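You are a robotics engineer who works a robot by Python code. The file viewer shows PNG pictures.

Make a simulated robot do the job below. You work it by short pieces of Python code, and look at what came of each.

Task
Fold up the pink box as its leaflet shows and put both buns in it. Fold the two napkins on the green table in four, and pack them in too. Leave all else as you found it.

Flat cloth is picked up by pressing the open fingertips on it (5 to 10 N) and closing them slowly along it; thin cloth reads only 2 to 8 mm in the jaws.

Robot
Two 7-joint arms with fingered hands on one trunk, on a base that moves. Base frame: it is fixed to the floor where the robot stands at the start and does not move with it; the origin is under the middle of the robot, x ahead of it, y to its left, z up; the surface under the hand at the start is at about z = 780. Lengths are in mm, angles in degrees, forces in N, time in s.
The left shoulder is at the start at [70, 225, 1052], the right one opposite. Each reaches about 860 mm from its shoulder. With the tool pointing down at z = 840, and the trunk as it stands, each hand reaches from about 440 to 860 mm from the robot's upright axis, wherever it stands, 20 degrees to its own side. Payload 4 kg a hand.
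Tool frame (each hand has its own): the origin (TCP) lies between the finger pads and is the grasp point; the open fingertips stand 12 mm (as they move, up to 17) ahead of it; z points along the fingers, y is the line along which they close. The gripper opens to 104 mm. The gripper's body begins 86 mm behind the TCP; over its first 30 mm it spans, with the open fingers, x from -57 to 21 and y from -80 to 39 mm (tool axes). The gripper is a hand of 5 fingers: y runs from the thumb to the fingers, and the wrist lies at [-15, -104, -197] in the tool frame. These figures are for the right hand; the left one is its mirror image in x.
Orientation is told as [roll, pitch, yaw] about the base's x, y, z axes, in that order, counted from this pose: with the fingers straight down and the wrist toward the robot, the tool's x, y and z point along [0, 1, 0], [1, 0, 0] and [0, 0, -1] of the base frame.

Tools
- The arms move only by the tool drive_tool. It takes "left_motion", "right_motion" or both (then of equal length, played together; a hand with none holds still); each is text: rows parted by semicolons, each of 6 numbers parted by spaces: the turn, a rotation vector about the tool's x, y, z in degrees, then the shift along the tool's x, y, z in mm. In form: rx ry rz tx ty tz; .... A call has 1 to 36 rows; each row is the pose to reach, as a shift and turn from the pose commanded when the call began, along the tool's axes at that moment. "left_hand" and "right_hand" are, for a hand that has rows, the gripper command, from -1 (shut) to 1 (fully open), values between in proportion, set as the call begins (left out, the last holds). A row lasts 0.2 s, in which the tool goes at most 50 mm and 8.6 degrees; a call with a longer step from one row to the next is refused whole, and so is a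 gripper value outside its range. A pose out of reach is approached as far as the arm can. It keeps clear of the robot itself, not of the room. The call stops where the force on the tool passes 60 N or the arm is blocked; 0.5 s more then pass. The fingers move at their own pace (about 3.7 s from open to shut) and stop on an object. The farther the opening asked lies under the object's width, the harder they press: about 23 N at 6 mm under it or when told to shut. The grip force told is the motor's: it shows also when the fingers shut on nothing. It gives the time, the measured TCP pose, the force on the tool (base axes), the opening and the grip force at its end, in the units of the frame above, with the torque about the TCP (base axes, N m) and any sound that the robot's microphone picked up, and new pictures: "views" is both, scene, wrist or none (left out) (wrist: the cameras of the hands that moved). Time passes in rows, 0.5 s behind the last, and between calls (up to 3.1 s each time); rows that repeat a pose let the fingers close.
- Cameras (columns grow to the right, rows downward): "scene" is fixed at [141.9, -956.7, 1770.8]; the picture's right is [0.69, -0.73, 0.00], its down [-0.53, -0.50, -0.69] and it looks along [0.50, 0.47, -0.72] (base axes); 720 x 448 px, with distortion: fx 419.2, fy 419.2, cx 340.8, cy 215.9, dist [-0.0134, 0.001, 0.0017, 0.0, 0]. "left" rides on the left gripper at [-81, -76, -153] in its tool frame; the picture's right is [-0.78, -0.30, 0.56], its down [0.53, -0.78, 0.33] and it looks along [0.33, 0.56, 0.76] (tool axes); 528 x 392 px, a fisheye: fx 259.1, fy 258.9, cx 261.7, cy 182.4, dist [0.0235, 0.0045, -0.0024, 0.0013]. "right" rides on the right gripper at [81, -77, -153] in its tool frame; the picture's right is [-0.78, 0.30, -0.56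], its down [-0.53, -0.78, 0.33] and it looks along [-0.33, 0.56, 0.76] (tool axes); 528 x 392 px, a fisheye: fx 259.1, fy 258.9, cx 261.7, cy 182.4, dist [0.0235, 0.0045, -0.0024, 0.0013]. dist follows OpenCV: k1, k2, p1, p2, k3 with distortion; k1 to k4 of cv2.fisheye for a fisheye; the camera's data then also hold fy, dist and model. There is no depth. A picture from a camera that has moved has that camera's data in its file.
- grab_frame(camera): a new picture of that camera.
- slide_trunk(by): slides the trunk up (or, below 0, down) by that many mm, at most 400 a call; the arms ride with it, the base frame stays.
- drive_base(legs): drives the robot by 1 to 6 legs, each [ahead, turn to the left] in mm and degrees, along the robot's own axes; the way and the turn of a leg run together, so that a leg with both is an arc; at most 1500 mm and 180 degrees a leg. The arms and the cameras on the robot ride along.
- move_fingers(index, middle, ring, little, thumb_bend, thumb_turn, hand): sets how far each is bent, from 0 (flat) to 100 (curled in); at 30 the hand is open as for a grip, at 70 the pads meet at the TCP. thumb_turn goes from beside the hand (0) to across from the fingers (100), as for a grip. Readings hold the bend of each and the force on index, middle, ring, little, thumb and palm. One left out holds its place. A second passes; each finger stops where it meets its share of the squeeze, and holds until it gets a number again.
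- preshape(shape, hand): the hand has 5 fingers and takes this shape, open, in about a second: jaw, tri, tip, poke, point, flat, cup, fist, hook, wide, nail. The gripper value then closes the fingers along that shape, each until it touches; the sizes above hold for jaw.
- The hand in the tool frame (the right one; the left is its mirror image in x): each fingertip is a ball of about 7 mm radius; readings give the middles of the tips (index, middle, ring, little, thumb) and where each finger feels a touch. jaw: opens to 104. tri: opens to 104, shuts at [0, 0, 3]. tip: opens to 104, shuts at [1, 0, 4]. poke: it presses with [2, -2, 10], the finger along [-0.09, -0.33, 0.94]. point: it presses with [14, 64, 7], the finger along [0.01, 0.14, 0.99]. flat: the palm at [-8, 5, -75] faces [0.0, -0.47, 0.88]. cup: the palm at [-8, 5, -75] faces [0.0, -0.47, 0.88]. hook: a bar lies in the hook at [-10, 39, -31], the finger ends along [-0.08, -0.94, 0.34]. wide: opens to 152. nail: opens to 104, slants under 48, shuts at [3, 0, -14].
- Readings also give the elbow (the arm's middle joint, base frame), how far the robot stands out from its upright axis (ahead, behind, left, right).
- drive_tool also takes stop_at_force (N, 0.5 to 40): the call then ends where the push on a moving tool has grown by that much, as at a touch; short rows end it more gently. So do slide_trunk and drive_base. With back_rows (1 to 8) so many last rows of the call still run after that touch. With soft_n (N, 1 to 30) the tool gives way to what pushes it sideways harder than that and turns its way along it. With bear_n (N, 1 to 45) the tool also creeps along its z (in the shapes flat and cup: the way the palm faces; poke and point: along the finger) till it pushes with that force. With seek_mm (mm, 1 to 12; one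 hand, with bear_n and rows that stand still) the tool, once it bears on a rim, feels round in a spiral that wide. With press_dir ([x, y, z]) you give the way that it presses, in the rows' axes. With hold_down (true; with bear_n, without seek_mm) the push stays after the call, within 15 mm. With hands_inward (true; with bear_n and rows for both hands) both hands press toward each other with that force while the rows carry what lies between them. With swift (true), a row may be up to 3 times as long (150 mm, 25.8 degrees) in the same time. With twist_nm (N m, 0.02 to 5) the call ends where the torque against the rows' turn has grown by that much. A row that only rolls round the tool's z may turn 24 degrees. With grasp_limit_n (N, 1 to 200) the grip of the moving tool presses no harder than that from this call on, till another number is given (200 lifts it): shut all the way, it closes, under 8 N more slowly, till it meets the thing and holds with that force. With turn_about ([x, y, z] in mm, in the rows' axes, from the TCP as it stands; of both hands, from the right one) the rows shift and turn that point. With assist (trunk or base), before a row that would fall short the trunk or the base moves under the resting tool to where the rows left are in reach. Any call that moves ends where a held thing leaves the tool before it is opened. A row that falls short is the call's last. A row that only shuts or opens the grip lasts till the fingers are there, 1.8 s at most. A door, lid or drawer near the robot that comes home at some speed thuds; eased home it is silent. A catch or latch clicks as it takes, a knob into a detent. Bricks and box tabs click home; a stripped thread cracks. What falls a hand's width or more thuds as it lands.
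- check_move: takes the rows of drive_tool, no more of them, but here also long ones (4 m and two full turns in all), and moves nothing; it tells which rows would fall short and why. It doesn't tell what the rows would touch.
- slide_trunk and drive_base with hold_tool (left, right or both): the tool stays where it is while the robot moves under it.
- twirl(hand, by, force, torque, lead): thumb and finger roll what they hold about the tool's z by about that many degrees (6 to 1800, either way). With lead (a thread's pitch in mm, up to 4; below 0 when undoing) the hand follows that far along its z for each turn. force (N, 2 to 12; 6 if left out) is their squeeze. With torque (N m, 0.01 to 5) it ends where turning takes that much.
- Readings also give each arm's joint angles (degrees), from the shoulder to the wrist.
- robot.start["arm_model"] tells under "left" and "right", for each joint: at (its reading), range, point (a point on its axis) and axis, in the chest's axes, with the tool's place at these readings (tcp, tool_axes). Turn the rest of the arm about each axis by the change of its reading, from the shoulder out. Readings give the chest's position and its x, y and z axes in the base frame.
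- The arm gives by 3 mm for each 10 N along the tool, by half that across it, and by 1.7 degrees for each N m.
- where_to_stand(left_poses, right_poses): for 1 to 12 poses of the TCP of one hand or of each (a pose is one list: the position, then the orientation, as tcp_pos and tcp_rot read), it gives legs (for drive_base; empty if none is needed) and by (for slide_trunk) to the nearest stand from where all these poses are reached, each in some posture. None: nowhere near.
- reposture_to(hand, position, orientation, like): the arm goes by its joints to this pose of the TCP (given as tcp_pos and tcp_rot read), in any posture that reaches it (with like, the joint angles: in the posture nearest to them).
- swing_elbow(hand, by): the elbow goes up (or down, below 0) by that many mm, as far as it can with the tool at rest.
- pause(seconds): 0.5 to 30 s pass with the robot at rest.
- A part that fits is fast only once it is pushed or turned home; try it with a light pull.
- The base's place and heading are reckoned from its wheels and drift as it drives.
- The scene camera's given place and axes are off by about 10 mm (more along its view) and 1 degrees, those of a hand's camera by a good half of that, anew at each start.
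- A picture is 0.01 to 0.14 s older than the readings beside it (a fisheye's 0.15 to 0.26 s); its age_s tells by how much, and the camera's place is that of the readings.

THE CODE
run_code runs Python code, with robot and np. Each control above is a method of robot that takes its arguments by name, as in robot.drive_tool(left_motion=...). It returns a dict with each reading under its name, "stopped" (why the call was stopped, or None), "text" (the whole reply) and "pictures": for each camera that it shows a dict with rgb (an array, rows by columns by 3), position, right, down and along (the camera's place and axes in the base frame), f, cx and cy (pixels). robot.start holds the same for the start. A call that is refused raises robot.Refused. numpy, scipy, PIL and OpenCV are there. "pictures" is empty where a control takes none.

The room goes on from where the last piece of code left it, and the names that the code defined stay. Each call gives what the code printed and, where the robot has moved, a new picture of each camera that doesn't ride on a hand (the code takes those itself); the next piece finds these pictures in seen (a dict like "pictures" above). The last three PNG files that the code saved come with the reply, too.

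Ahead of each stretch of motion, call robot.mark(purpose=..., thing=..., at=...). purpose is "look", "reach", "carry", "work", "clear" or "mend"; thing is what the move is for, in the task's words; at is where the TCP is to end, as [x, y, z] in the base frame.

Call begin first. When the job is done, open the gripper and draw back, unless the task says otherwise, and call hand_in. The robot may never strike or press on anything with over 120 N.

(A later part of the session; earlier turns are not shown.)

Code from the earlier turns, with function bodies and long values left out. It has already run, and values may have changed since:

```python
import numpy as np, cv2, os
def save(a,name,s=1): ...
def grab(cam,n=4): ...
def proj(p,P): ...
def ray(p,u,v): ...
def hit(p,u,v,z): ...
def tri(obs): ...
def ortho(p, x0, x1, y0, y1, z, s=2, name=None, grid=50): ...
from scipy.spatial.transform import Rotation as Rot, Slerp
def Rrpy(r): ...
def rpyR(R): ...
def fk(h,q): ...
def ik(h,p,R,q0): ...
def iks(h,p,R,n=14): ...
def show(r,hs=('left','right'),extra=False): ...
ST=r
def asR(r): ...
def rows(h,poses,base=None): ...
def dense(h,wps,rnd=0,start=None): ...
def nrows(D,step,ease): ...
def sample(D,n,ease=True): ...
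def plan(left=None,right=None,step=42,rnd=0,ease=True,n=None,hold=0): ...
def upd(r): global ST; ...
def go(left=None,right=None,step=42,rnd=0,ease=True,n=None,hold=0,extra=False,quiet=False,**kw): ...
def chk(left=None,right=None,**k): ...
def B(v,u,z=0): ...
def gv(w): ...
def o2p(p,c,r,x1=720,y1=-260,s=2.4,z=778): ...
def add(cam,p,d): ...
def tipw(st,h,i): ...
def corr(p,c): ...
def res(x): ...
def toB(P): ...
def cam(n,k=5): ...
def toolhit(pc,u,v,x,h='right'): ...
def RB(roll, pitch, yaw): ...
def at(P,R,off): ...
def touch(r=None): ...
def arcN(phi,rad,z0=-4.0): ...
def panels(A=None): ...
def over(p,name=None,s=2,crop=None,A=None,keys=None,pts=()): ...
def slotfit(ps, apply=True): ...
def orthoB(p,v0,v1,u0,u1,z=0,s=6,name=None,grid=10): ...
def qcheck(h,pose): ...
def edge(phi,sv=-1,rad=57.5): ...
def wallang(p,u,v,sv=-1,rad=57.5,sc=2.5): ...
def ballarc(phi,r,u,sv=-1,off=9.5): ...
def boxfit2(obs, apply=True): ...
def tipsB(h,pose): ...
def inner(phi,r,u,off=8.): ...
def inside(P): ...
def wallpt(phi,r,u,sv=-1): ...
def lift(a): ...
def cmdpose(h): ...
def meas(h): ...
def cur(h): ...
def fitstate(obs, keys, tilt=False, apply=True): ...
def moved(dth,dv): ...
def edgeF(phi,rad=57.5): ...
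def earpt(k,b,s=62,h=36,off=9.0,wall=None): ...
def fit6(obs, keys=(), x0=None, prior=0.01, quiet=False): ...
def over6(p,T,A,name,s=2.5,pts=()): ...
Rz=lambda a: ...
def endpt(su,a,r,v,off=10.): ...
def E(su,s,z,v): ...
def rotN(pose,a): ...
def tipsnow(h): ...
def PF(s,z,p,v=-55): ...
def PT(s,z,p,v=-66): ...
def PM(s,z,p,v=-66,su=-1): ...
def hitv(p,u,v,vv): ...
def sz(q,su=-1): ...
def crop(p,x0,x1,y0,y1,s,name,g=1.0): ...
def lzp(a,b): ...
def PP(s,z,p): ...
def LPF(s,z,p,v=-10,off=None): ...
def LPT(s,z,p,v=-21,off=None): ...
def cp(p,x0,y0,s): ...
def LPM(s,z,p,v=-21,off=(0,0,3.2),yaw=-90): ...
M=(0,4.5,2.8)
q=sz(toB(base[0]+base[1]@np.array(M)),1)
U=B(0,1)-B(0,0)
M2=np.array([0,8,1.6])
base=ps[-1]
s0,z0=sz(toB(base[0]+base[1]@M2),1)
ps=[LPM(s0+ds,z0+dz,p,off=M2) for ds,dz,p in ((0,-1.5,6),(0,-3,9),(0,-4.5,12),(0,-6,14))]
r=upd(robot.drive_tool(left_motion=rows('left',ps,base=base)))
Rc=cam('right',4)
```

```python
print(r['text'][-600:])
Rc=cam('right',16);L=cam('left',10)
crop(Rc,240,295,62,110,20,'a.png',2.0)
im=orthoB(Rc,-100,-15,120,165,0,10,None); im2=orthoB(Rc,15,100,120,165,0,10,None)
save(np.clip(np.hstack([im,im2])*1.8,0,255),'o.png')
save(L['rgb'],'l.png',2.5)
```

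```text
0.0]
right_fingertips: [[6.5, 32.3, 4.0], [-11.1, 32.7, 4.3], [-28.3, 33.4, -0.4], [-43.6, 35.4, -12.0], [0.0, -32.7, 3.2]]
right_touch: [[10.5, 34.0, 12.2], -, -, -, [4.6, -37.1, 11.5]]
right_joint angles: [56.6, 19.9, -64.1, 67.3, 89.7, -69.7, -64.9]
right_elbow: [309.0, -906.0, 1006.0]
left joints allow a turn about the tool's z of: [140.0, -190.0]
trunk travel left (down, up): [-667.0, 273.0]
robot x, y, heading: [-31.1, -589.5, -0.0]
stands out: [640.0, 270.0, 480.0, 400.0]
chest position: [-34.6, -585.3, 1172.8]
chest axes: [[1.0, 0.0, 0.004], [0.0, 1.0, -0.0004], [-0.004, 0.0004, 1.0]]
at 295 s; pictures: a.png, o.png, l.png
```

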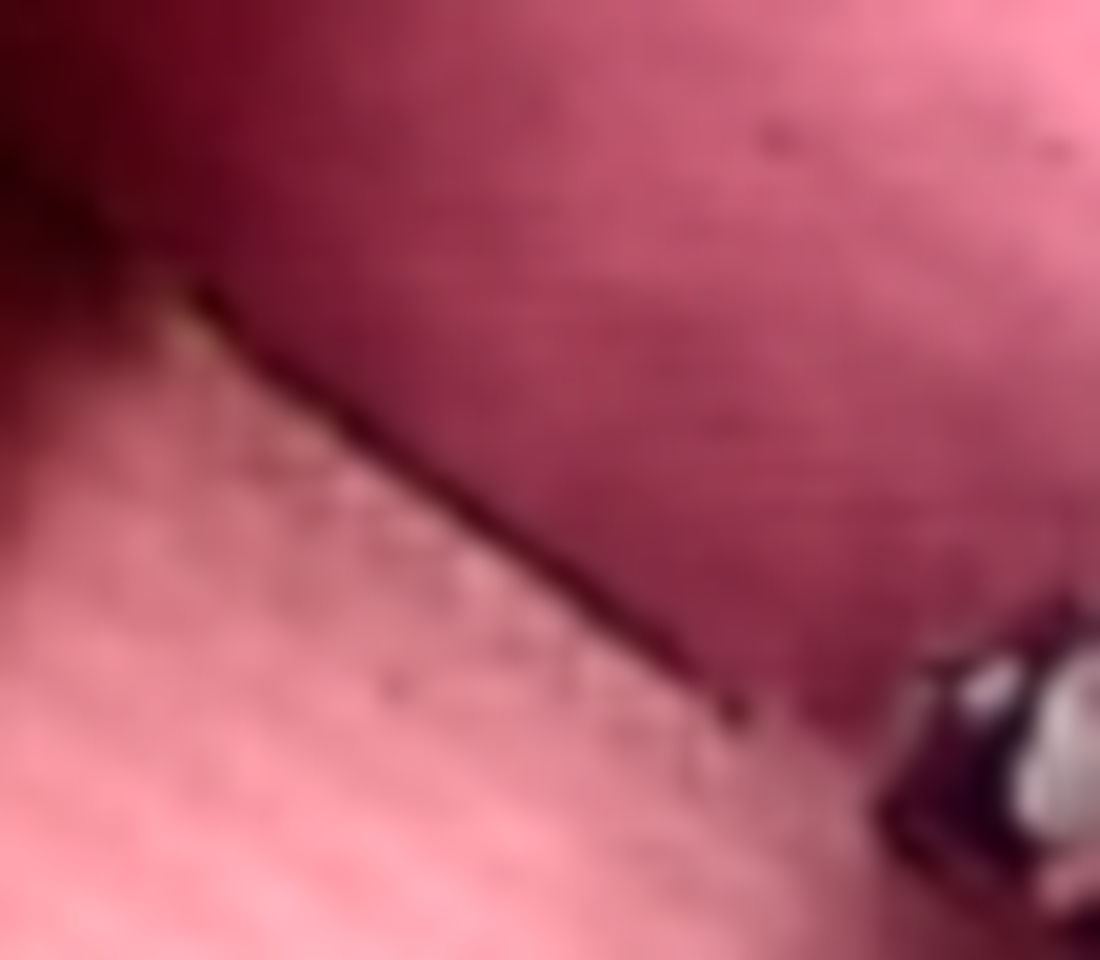

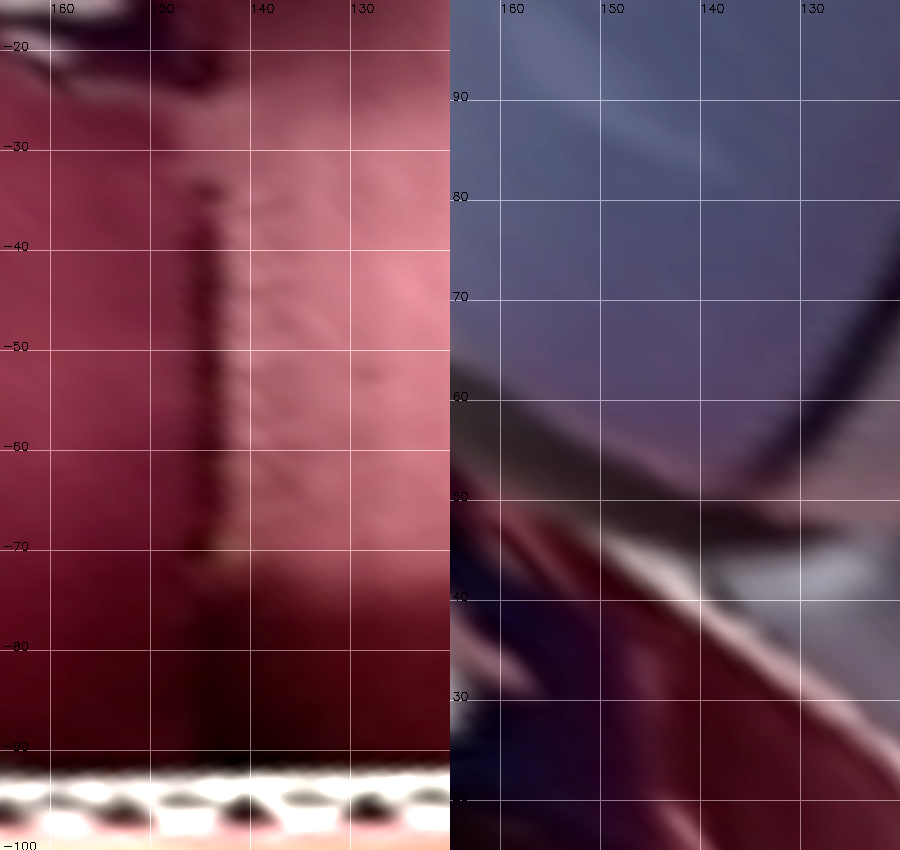

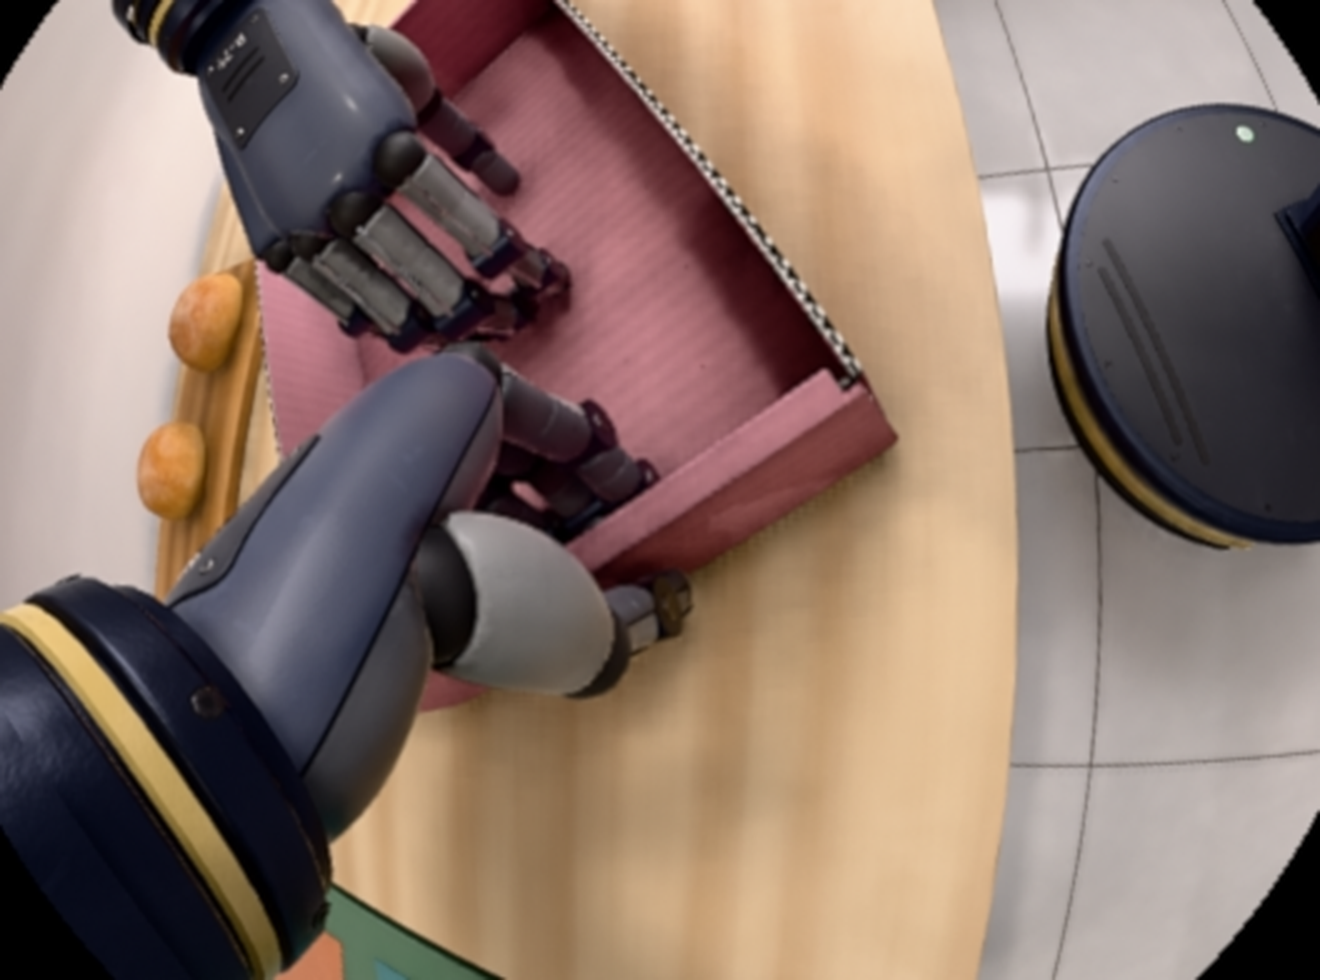

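```python
base=ps[-1]
M2=np.array([0,6.5,2]); s0,z0=sz(toB(base[0]+base[1]@M2),1); print(s0,z0, sz(toB(meas('left')[0]+meas('left')[1]@M2),1))
ps=[LPM(s0+ds,z0+dz,p,off=M2) for ds,dz,p in ((-1.5,3,10),(-2.5,5.5,5),(-3.5,7,0),(-4,8,-5),(-4.5,8.5,-10),(-4.5,8.5,-15),(-4.5,8.5,-19),(-4.5,8.5,-22),(-4.5,8.5,-22))]
r=upd(robot.drive_tool(left_motion=rows('left',ps,base=base),bear_n=15,press_dir=[float(x) for x in base[1].T@U])); show(r,extra=True); touch()
print(tipsB('left',meas('left')))
Rc=cam('right',12)
crop(Rc,240,295,62,110,20,'a.png',2.0)
save(np.clip(orthoB(Rc,-100,-15,120,165,0,10,None)*1.8,0,255),'o.png')
```

```text
3.9 6.3 [ 1.9 14.9]
t 297.4 stopped: None
  left [489.5, -455.6, 798.1] [-0.3, -21.0, -78.2] F [5.7, -14.1, 0.2] w 13.3 gf 22.8 ff [13.1, 5.4, 5.5, 8.8, 20.9, 0.1]
    tips [[-3.6, 17.1, 4.0], [10.8, 16.9, 3.8], [27.5, 17.5, 0.1], [42.1, 21.7, -11.8], [0.1, -2.3, 0.0]] bend [63.0, 63.0, 62.0, 60.0, 74.0, 100.0] q [34.3, 42.0, -45.8, 86.0, 104.2, -55.0, -67.7] elb [195.0, -151.0, 970.0]
  right [523.8, -612.9, 795.1] [-0.8, -0.7, 98.9] F [-3.6, 7.5, 28.4] w 51.3 gf 0.1 ff [8.8, 0.4, 0.1, 0.0, 20.3, 0.0]
    tips [[6.5, 32.3, 4.3], [-11.1, 32.7, 4.3], [-28.3, 33.4, -0.4], [-43.6, 35.4, -12.0], [-0.4, -32.2, 2.5]] bend [50.0, 51.0, 51.0, 51.0, 50.0, 100.0] q [56.7, 19.8, -64.2, 67.6, 89.6, -69.9, -64.6] elb [309.0, -906.0, 1006.0]
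  > left joints allow a turn about the tool's z of: [130.0, -30.0]
['left_touch: [[-5.2, 13.2, 1.7], [11.9, 12.2, 2.1], [28.0, 13.4, -1.1], [47.1, 24.3, -35.7], [0.1, 2.4, 2.5]]', 'right_touch: [[9.9, 35.6, 11.5], [-7.7, 31.0, 11.6], -, -, [4.2, -35.4, 10.8]]']
[[-25.2 137.5  17.8]
 [-10.8 137.5  17.8]
 [  6.  138.   21.4]
 [ 20.6 138.1  34. ]
 [-21.2 157.   14.6]]
at 297 s; pictures: scene, a.png, o.png
```

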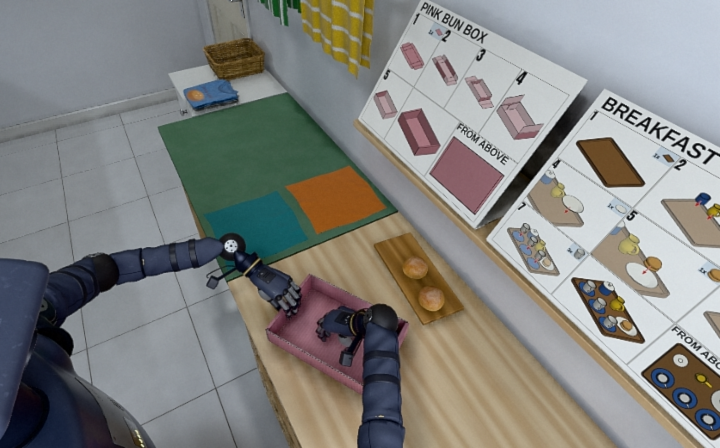

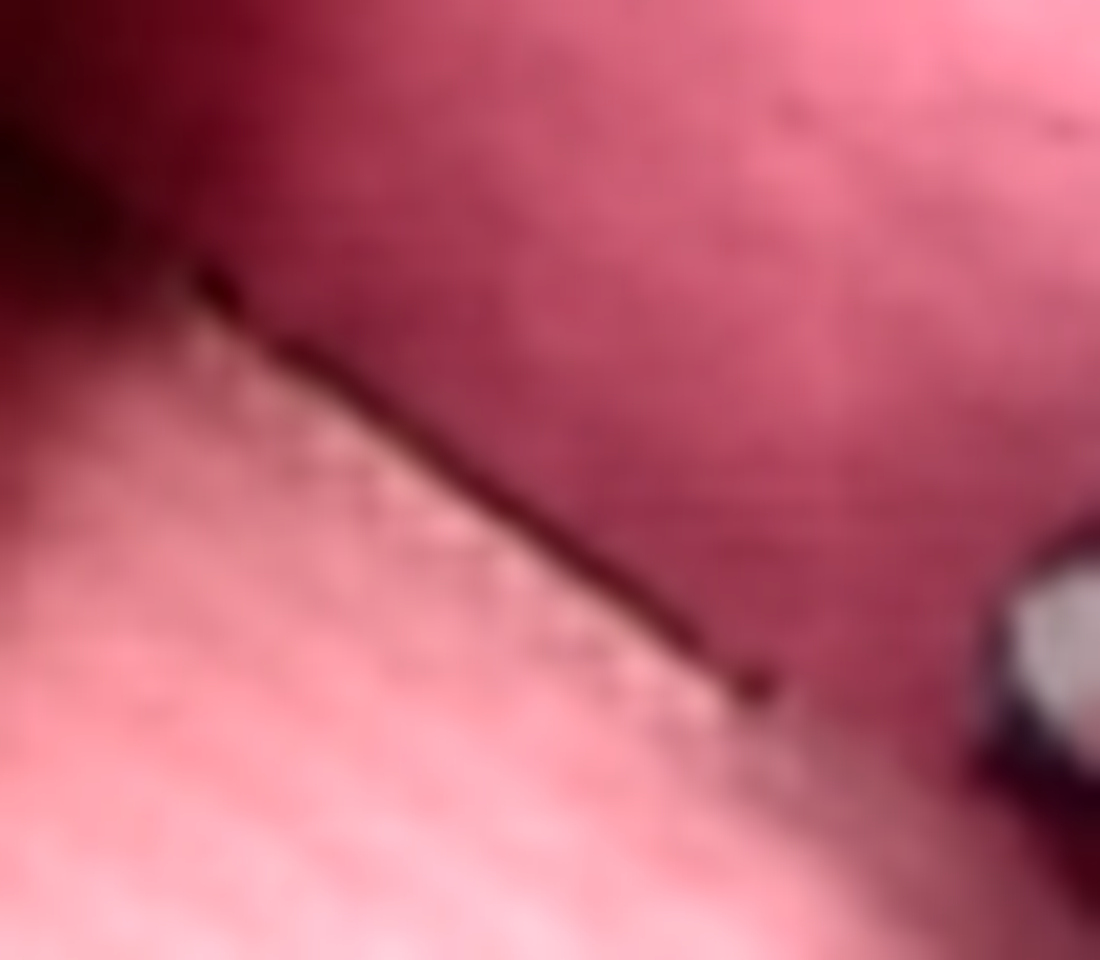

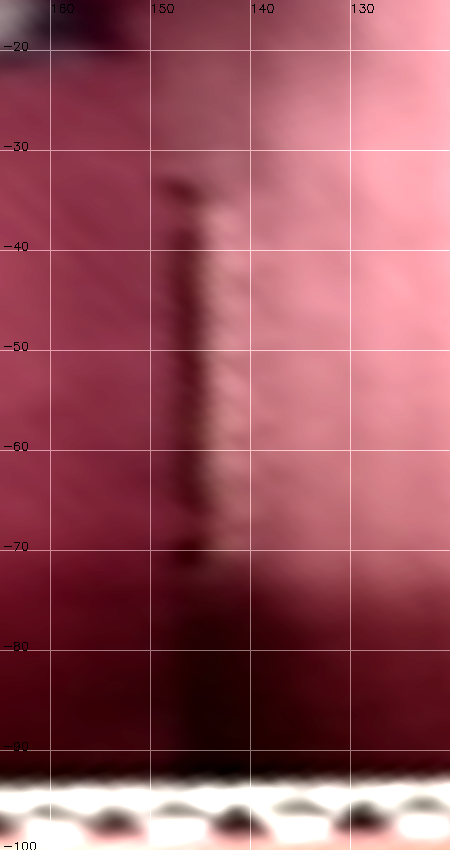

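```python
base=ps[-1]
s0,z0=sz(toB(base[0]+base[1]@M2),1)
ps=[LPM(s0+ds,z0+dz,p,off=M2) for ds,dz,p in ((0,-.5,-17),(0,-1.5,-11),(0,-3,-5),(0,-4.5,1),(0,-6,6),(0,-7,9))]
r=upd(robot.drive_tool(left_motion=rows('left',ps,base=base),bear_n=15,press_dir=[float(x) for x in base[1].T@U])); show(r,extra=True); touch()
print(tipsB('left',meas('left')))
Rc=cam('right',12)
crop(Rc,240,295,62,110,20,'a.png',2.0)
save(np.clip(orthoB(Rc,-100,-15,120,165,0,10,None)*1.8,0,255),'o.png')
```

```text
t 299.1 stopped: None
  left [489.9, -454.7, 802.2] [0.2, 7.5, -77.7] F [5.8, -18.3, 1.5] w 12.9 gf 23.1 ff [15.0, 7.5, 4.5, 0.1, 10.2, 0.0]
    tips [[-6.5, 17.6, 3.2], [10.5, 17.1, 3.0], [27.2, 16.2, 0.8], [42.5, 16.3, -12.5], [-0.6, -2.1, 0.5]] bend [63.0, 63.0, 64.0, 65.0, 74.0, 100.0] q [50.4, 38.0, -60.7, 90.6, 76.9, -68.0, -36.7] elb [255.0, -172.0, 1008.0]
  right [524.3, -613.6, 795.4] [-1.0, -0.4, 98.7] F [0.9, 9.1, 29.6] w 50.0 gf 0.1 ff [3.9, 0.1, 0.0, 0.1, 25.9, 0.0]
    tips [[6.1, 30.4, 3.5], [-11.1, 32.7, 4.3], [-28.3, 33.4, -0.4], [-43.6, 35.4, -12.0], [2.1, -31.0, 2.9]] bend [51.0, 51.0, 51.0, 51.0, 52.0, 100.0] q [56.8, 19.8, -64.3, 67.6, 89.3, -69.8, -64.3] elb [309.0, -906.0, 1007.0]
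  > left joints allow a turn about the tool's z of: [140.0, -120.0]
['left_touch: [[-6.0, 12.5, 4.6], [11.5, 13.0, 4.2], [26.7, 12.7, 0.2], -, [-0.5, 3.1, -0.1]]', 'right_touch: [[9.4, 32.9, 10.7], -, -, -, [4.3, -34.0, 11.2]]']
[[-27.3 138.6  14. ]
 [-10.3 139.   14.3]
 [  6.4 139.5  16.7]
 [ 21.7 137.6  29.9]
 [-21.3 157.8  19.3]]
at 299 s; pictures: scene, a.png, o.png
```

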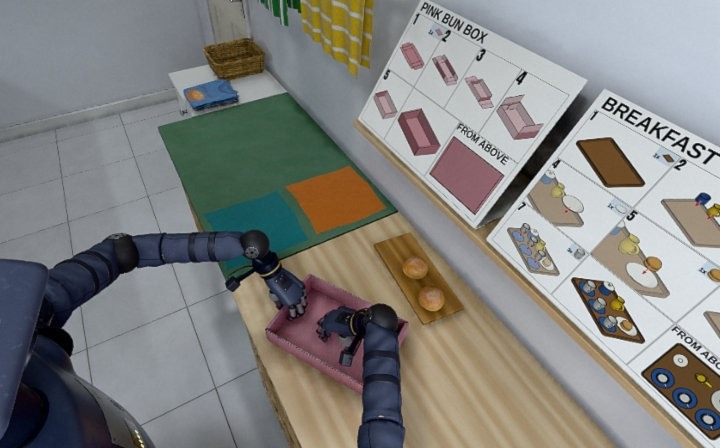

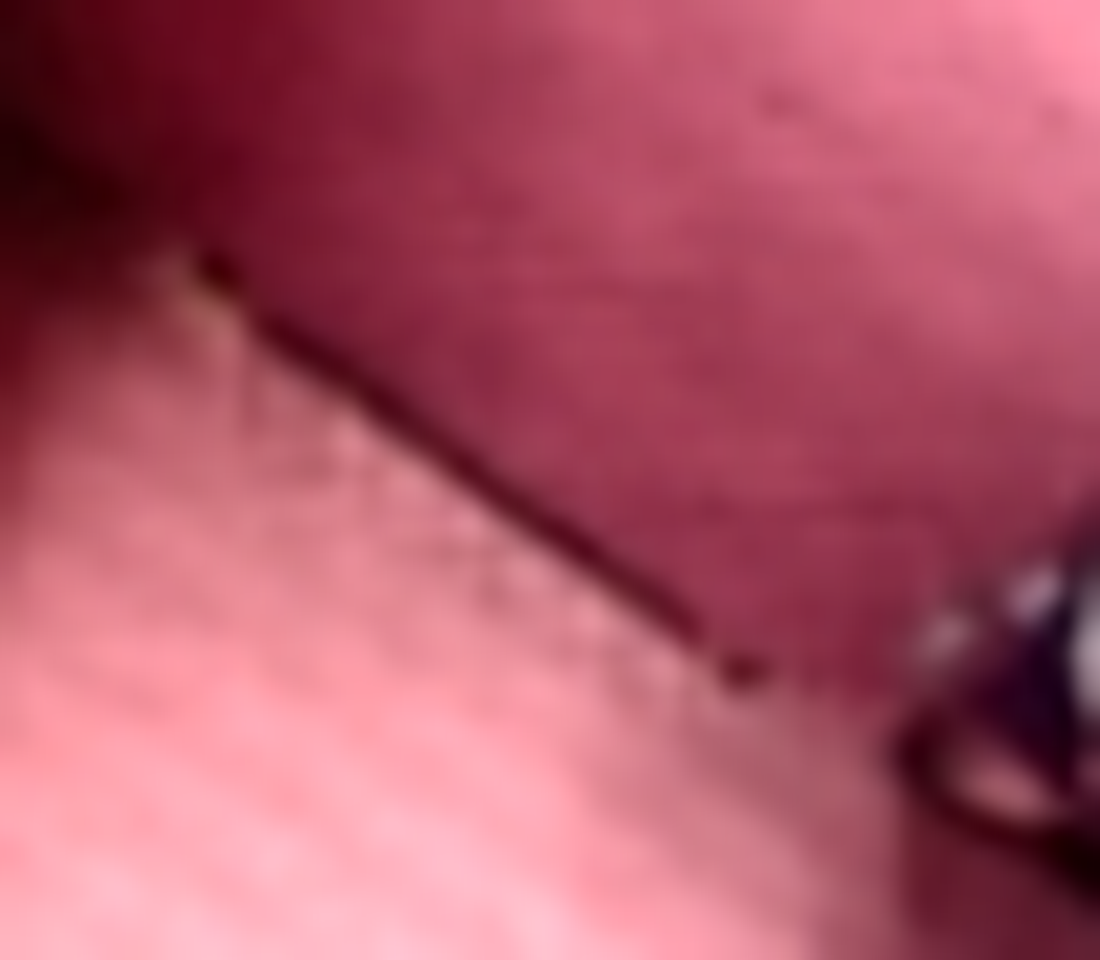

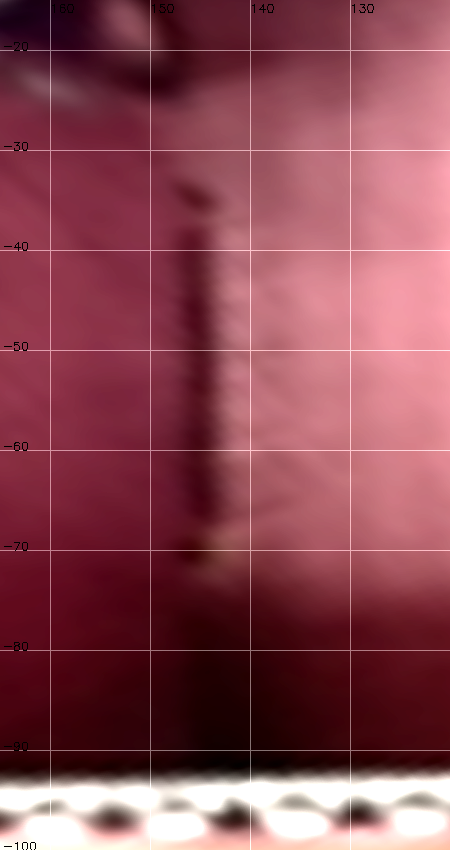

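```python
L=cam('left',24);S=cam('scene',16)
save(L['rgb'],'l.png',2.5)
print(proj(L,B(-51,-141.85,0)),proj(S,B(-51,141.85,0)),proj(S,B(51,141.85,0)))
u,v=proj(L,B(-51,-141.85,0)).astype(int)
crop(L,u-30,u+30,max(v-22,0),v+25,18,'a.png',1.7)
crop(S,260,330,270,345,14,'b.png',1.5)
print(r['text'])
```

```text
[209.60564431  31.59673299] [281.95332633 327.04043233] [304.32353676 298.92258676]
time_s: 299.1
left_tcp_pos: [489.9, -454.7, 802.2]
left_tcp_rot: [0.2, 7.5, -77.7]
left_wrist_force: [5.8, -18.3, 1.5]
left_moment: [0.06, 0.26, -0.26]
left_grip_width: 12.9
left_grip_force: 23.1
left_shape: jaw
left_bend: [63.0, 63.0, 64.0, 65.0, 74.0, 100.0]
left_finger forces: [15.0, 7.5, 4.5, 0.1, 10.2, 0.0]
left_fingertips: [[-6.5, 17.6, 3.2], [10.5, 17.1, 3.0], [27.2, 16.2, 0.8], [42.5, 16.3, -12.5], [-0.6, -2.1, 0.5]]
left_touch: [[-6.0, 12.5, 4.6], [11.5, 13.0, 4.2], [26.7, 12.7, 0.2], -, [-0.5, 3.1, -0.1]]
left_joint angles: [50.4, 38.0, -60.7, 90.6, 76.9, -68.0, -36.7]
left_elbow: [255.0, -172.0, 1008.0]
right_tcp_pos: [524.3, -613.6, 795.4]
right_tcp_rot: [-1.0, -0.4, 98.7]
right_wrist_force: [0.9, 9.1, 29.6]
right_still pressing with: 28
right_moment: [-0.96, 0.29, 0.08]
right_grip_width: 50.0
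right_grip_force: 0.1
right_shape: jaw
right_bend: [51.0, 51.0, 51.0, 51.0, 52.0, 100.0]
right_finger forces: [3.9, 0.1, 0.0, 0.1, 25.9, 0.0]
right_fingertips: [[6.1, 30.4, 3.5], [-11.1, 32.7, 4.3], [-28.3, 33.4, -0.4], [-43.6, 35.4, -12.0], [2.1, -31.0, 2.9]]
right_touch: [[9.4, 32.9, 10.7], -, -, -, [4.3, -34.0, 11.2]]
right_joint angles: [56.8, 19.8, -64.3, 67.6, 89.3, -69.8, -64.3]
right_elbow: [309.0, -906.0, 1007.0]
left joints allow a turn about the tool's z of: [140.0, -120.0]
trunk travel left (down, up): [-667.0, 273.0]
robot x, y, heading: [-31.1, -589.5, -0.0]
stands out: [640.0, 270.0, 490.0, 400.0]
chest position: [-33.1, -586.7, 1172.7]
chest axes: [[1.0, -0.0004, 0.0026], [0.0004, 1.0, 0.0009], [-0.0026, -0.0009, 1.0]]
at 299 s; pictures: l.png, a.png, b.png
```

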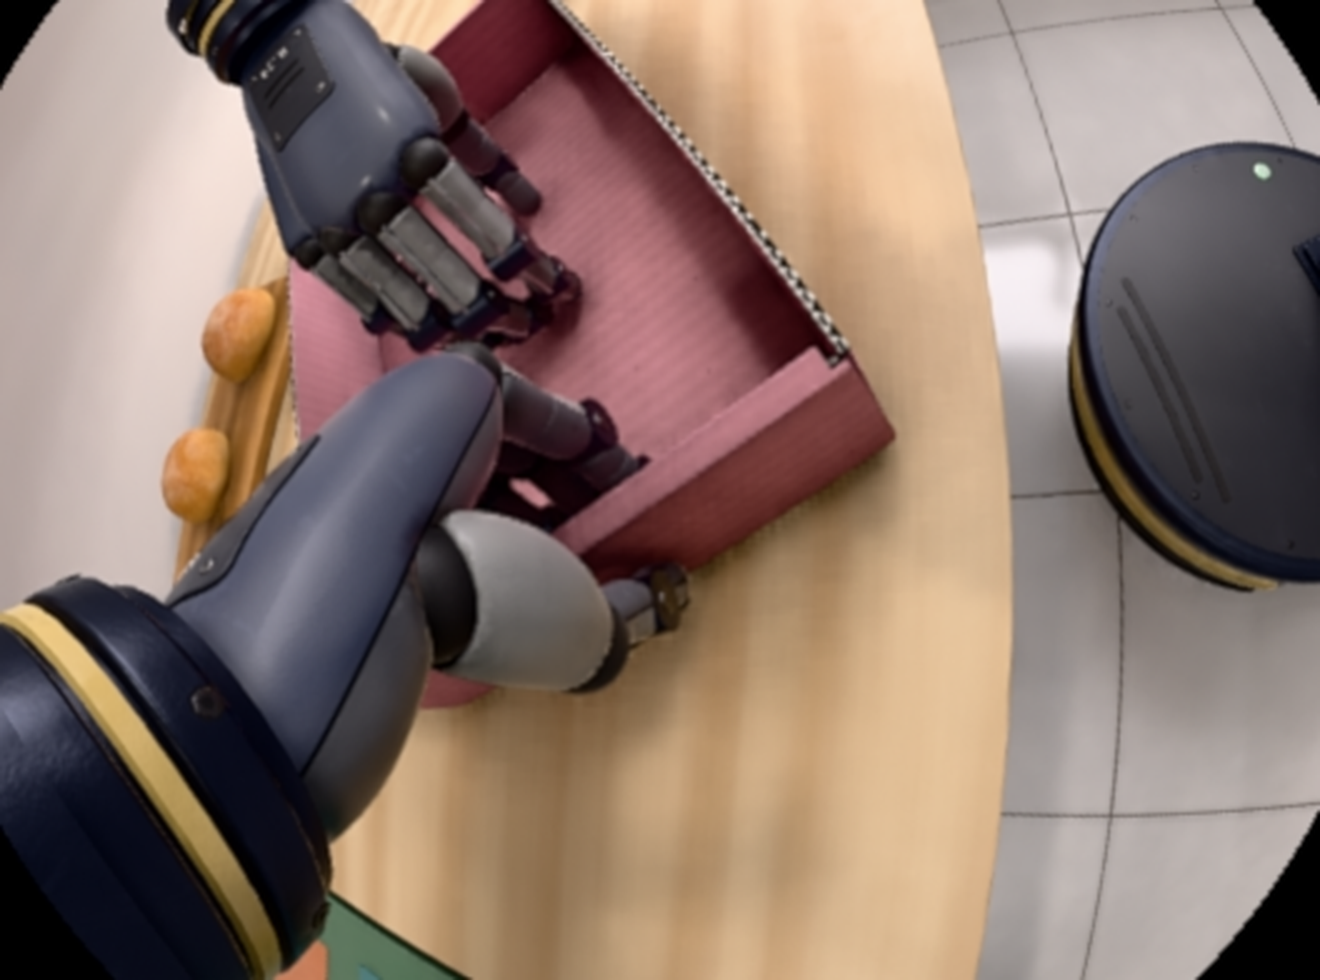

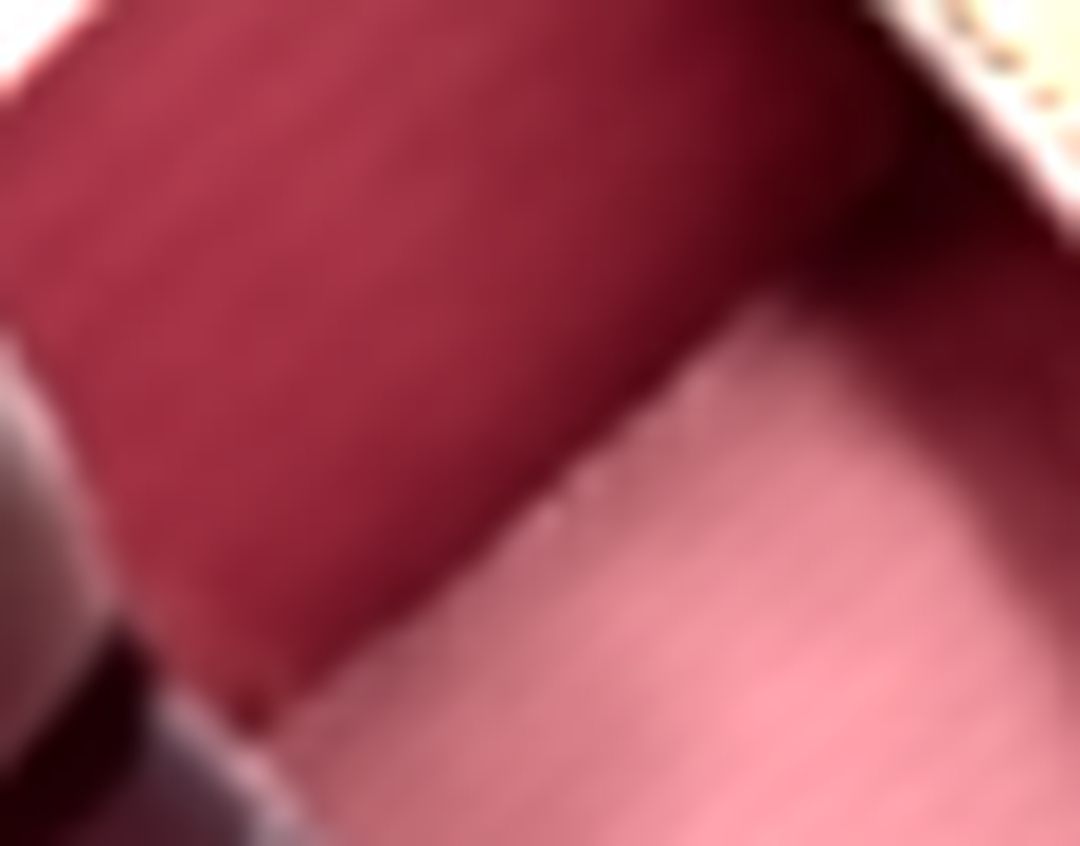

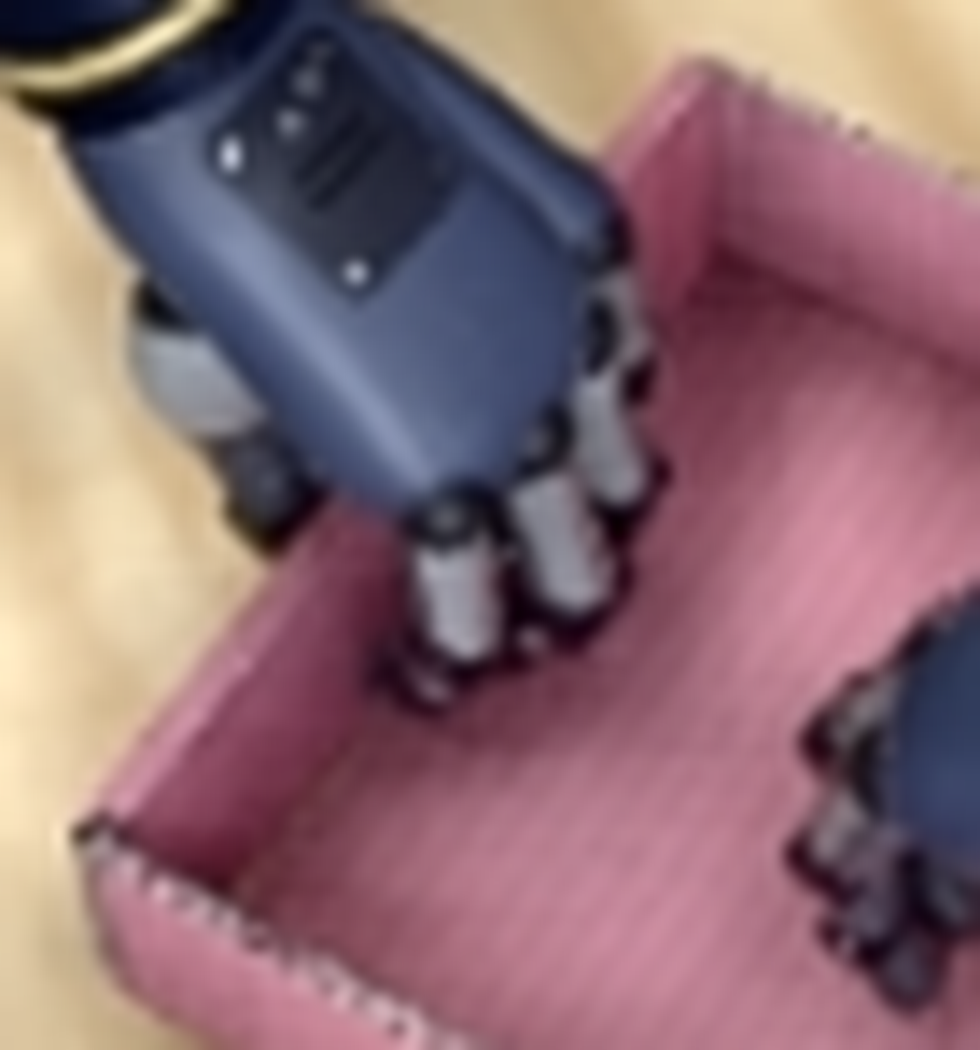

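```python
base=ps[-1]
s0,z0=sz(toB(base[0]+base[1]@M2),1)
ps=[LPM(s0+ds,z0+dz,p,off=M2) for ds,dz,p in ((0,-2.5,11),(0,-5,13),(0,-7.5,14.5),(0,-10,16))]
r=upd(robot.drive_tool(left_motion=rows('left',ps,base=base))); show(r,extra=True); touch()
print(tipsB('left',meas('left')))
Rc=cam('right',12)
crop(Rc,240,295,62,110,20,'a.png',2.0)
save(np.clip(orthoB(Rc,-100,-15,120,165,0,10,None)*1.8,0,255),'o.png')
```

```text
t 300.4 stopped: None
  left [490.2, -455.1, 801.4] [0.6, 14.1, -77.4] F [0.7, -12.0, 17.9] w 13.6 gf 23.2 ff [17.5, 7.4, 3.5, 0.1, 17.6, 0.1]
    tips [[-5.9, 15.8, 2.6], [10.5, 17.1, 3.0], [27.2, 16.2, 0.8], [42.5, 14.2, -11.5], [-1.7, -3.5, 1.1]] bend [64.0, 63.0, 64.0, 67.0, 73.0, 100.0] q [53.3, 35.0, -63.6, 89.3, 72.5, -72.7, -32.5] elb [270.0, -186.0, 1012.0]
  right [523.0, -613.0, 795.5] [-1.2, -0.6, 98.8] F [0.7, 7.3, 28.3] w 49.6 gf 0.0 ff [7.9, 0.1, 0.1, 0.0, 21.2, 0.0]
    tips [[6.1, 29.3, 4.3], [-11.1, 32.7, 4.3], [-28.3, 33.4, -0.4], [-43.6, 35.4, -12.0], [0.4, -31.3, 3.7]] bend [52.0, 51.0, 51.0, 51.0, 51.0, 100.0] q [56.6, 19.8, -64.2, 67.5, 89.5, -69.6, -64.7] elb [309.0, -906.0, 1006.0]
  > left joints allow a turn about the tool's z of: [140.0, -110.0]
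  > heard: click, click
['left_touch: [[-5.7, 13.0, 3.8], [10.9, 11.9, 4.1], [26.5, 10.7, 0.5], -, [-1.6, 2.2, 0.4]]', 'right_touch: [[9.4, 32.1, 12.3], -, -, -, [2.6, -35.0, 11.2]]']
[[-26.4 140.5  12.3]
 [-10.  139.3  11.7]
 [  6.7 139.6  14.2]
 [ 21.9 138.5  26.8]
 [-22.2 158.8  18.5]]
at 300 s; pictures: scene, a.png, o.png
```

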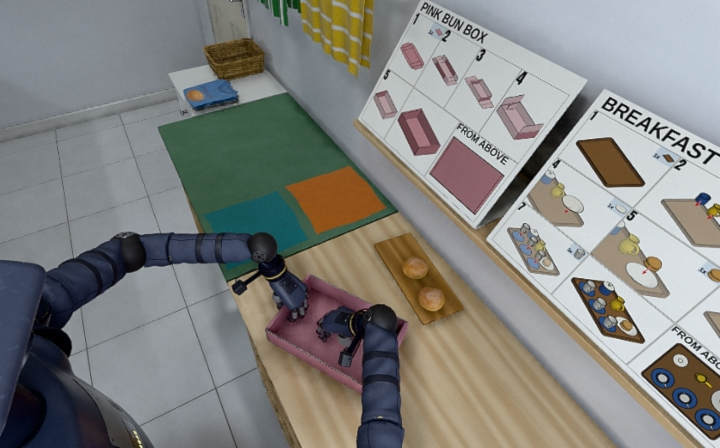

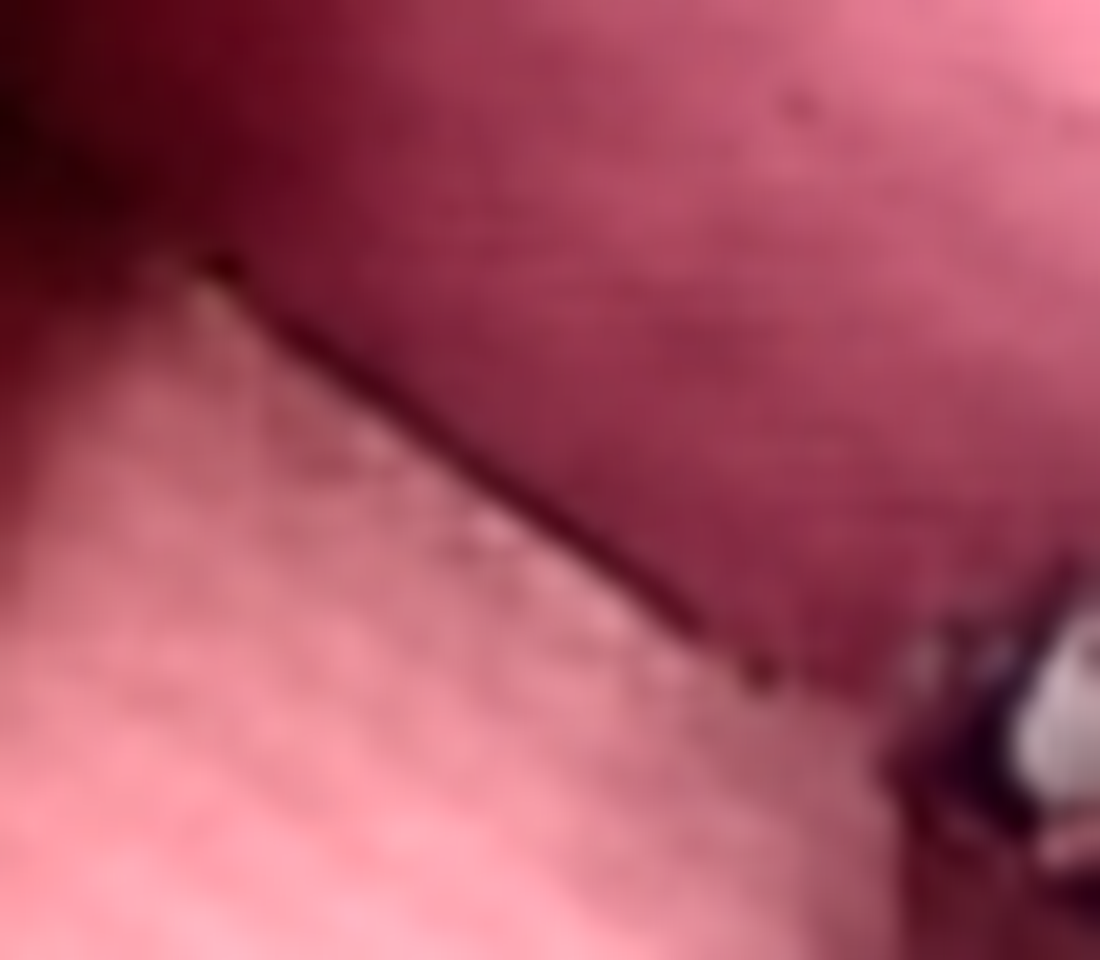

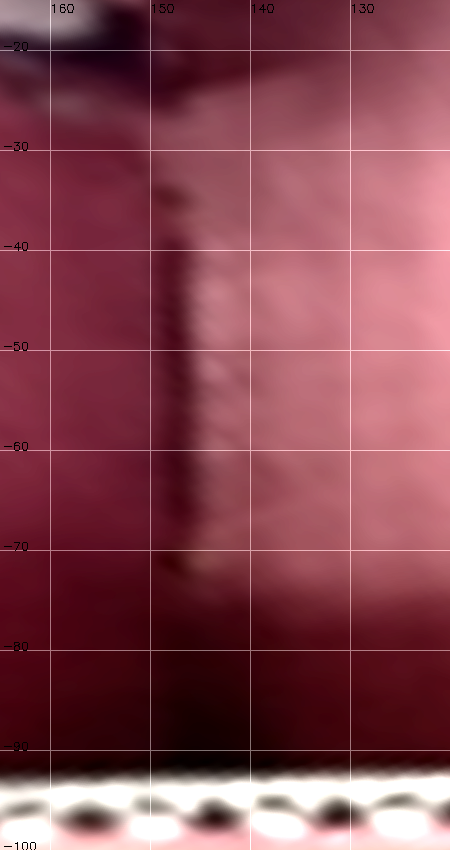

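```python
S=cam('scene',10);L=cam('left',6)
crop(S,360,480,220,340,8,'a.png',1.1); crop(L,50,140,100,225,8,'b.png',1.1)
def reach(h,pose,ch=None,head=0,q0=None):
    ch=np.array(ST['chest position']) if ch is None else np.array(ch,float); A=Rot.from_euler('z',head,degrees=True).as_matrix()
    q,e=ik(h,A.T@(pose[0]-ch),A.T@pose[1],np.array(ST[h+'_joint angles']) if q0 is None else np.array(q0,float)); return np.round(q),round(e,1),np.round(A@fk(h,q)[2][3]+ch)
for dz in (0,-60,-120):
  for dx in (0,50):
    for pitch in (0,-15):
      print(dz,dx,pitch,[reach('right',(np.array(b),Rrpy([0,pitch,yw])),(-34+dx,-587,1172+dz),q0=[40,10,-20,50,20,-60,0])[:2] for b,yw in (((846.6,-615,812),12),((792,-709.5,812),10))])
```

```text
0 0 0 [(array([ 71., -11., -30.,   7.,  19., -28.,   7.]), np.float64(85.6)), (array([ 72.,  -5., -21.,   7.,  20., -36.,  -3.]), np.float64(29.7))]
0 0 -15 [(array([ 68., -11., -29.,   7.,  14., -17.,  11.]), np.float64(61.4)), (array([ 69.,  -4., -19.,   8.,  22., -24.,  -7.]), np.float64(1.4))]
0 50 0 [(array([ 71., -12., -26.,   7.,  17., -34.,   6.]), np.float64(46.5)), (array([ 62.,  -2., -22.,  28.,  17., -52.,   1.]), np.float64(0.0))]
0 50 -15 [(array([ 68., -12., -25.,   7.,  12., -21.,   9.]), np.float64(19.4)), (array([ 48.,   3., -20.,  51.,  12., -44.,   6.]), np.float64(0.0))]
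-60 0 0 [(array([ 76., -11., -23.,   7.,  16., -34.,   6.]), np.float64(74.3)), (array([ 77.,  -5., -20.,   7.,  20., -43.,  -3.]), np.float64(19.7))]
-60 0 -15 [(array([ 73., -11., -26.,   7.,  15., -22.,   8.]), np.float64(46.8)), (array([ 63.,  -0., -20.,  31.,  17., -41.,   1.]), np.float64(0.0))]
-60 50 0 [(array([ 76., -12., -24.,   7.,  17., -40.,   5.]), np.float64(36.0)), (array([ 63.,   0., -21.,  38.,  17., -62.,   3.]), np.float64(0.0))]
-60 50 -15 [(array([ 74., -12., -24.,   7.,  15., -28.,   7.]), np.float64(5.6)), (array([ 50.,   4., -20.,  58.,  13., -53.,   7.]), np.float64(0.0))]
-120 0 0 [(array([ 81., -11., -27.,   7.,  21., -39.,   5.]), np.float64(67.4)), (array([ 82.,  -5., -20.,   7.,  21., -50.,  -3.]), np.float64(14.3))]
-120 0 -15 [(array([ 79., -12., -19.,   7.,  12., -28.,   5.]), np.float64(37.3)), (array([ 65.,   1., -20.,  39.,  17., -50.,   3.]), np.float64(0.0))]
-120 50 0 [(array([ 82., -12., -22.,   7.,  17., -46.,   5.]), np.float64(30.2)), (array([ 67.,   1., -21.,  42.,  18., -70.,   4.]), np.float64(0.0))]
-120 50 -15 [(array([ 74., -10., -23.,  19.,  14., -41.,   8.]), np.float64(0.0)), (array([ 54.,   4., -20.,  63.,  14., -61.,   7.]), np.float64(0.0))]
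at 300 s; pictures: a.png, b.png
```

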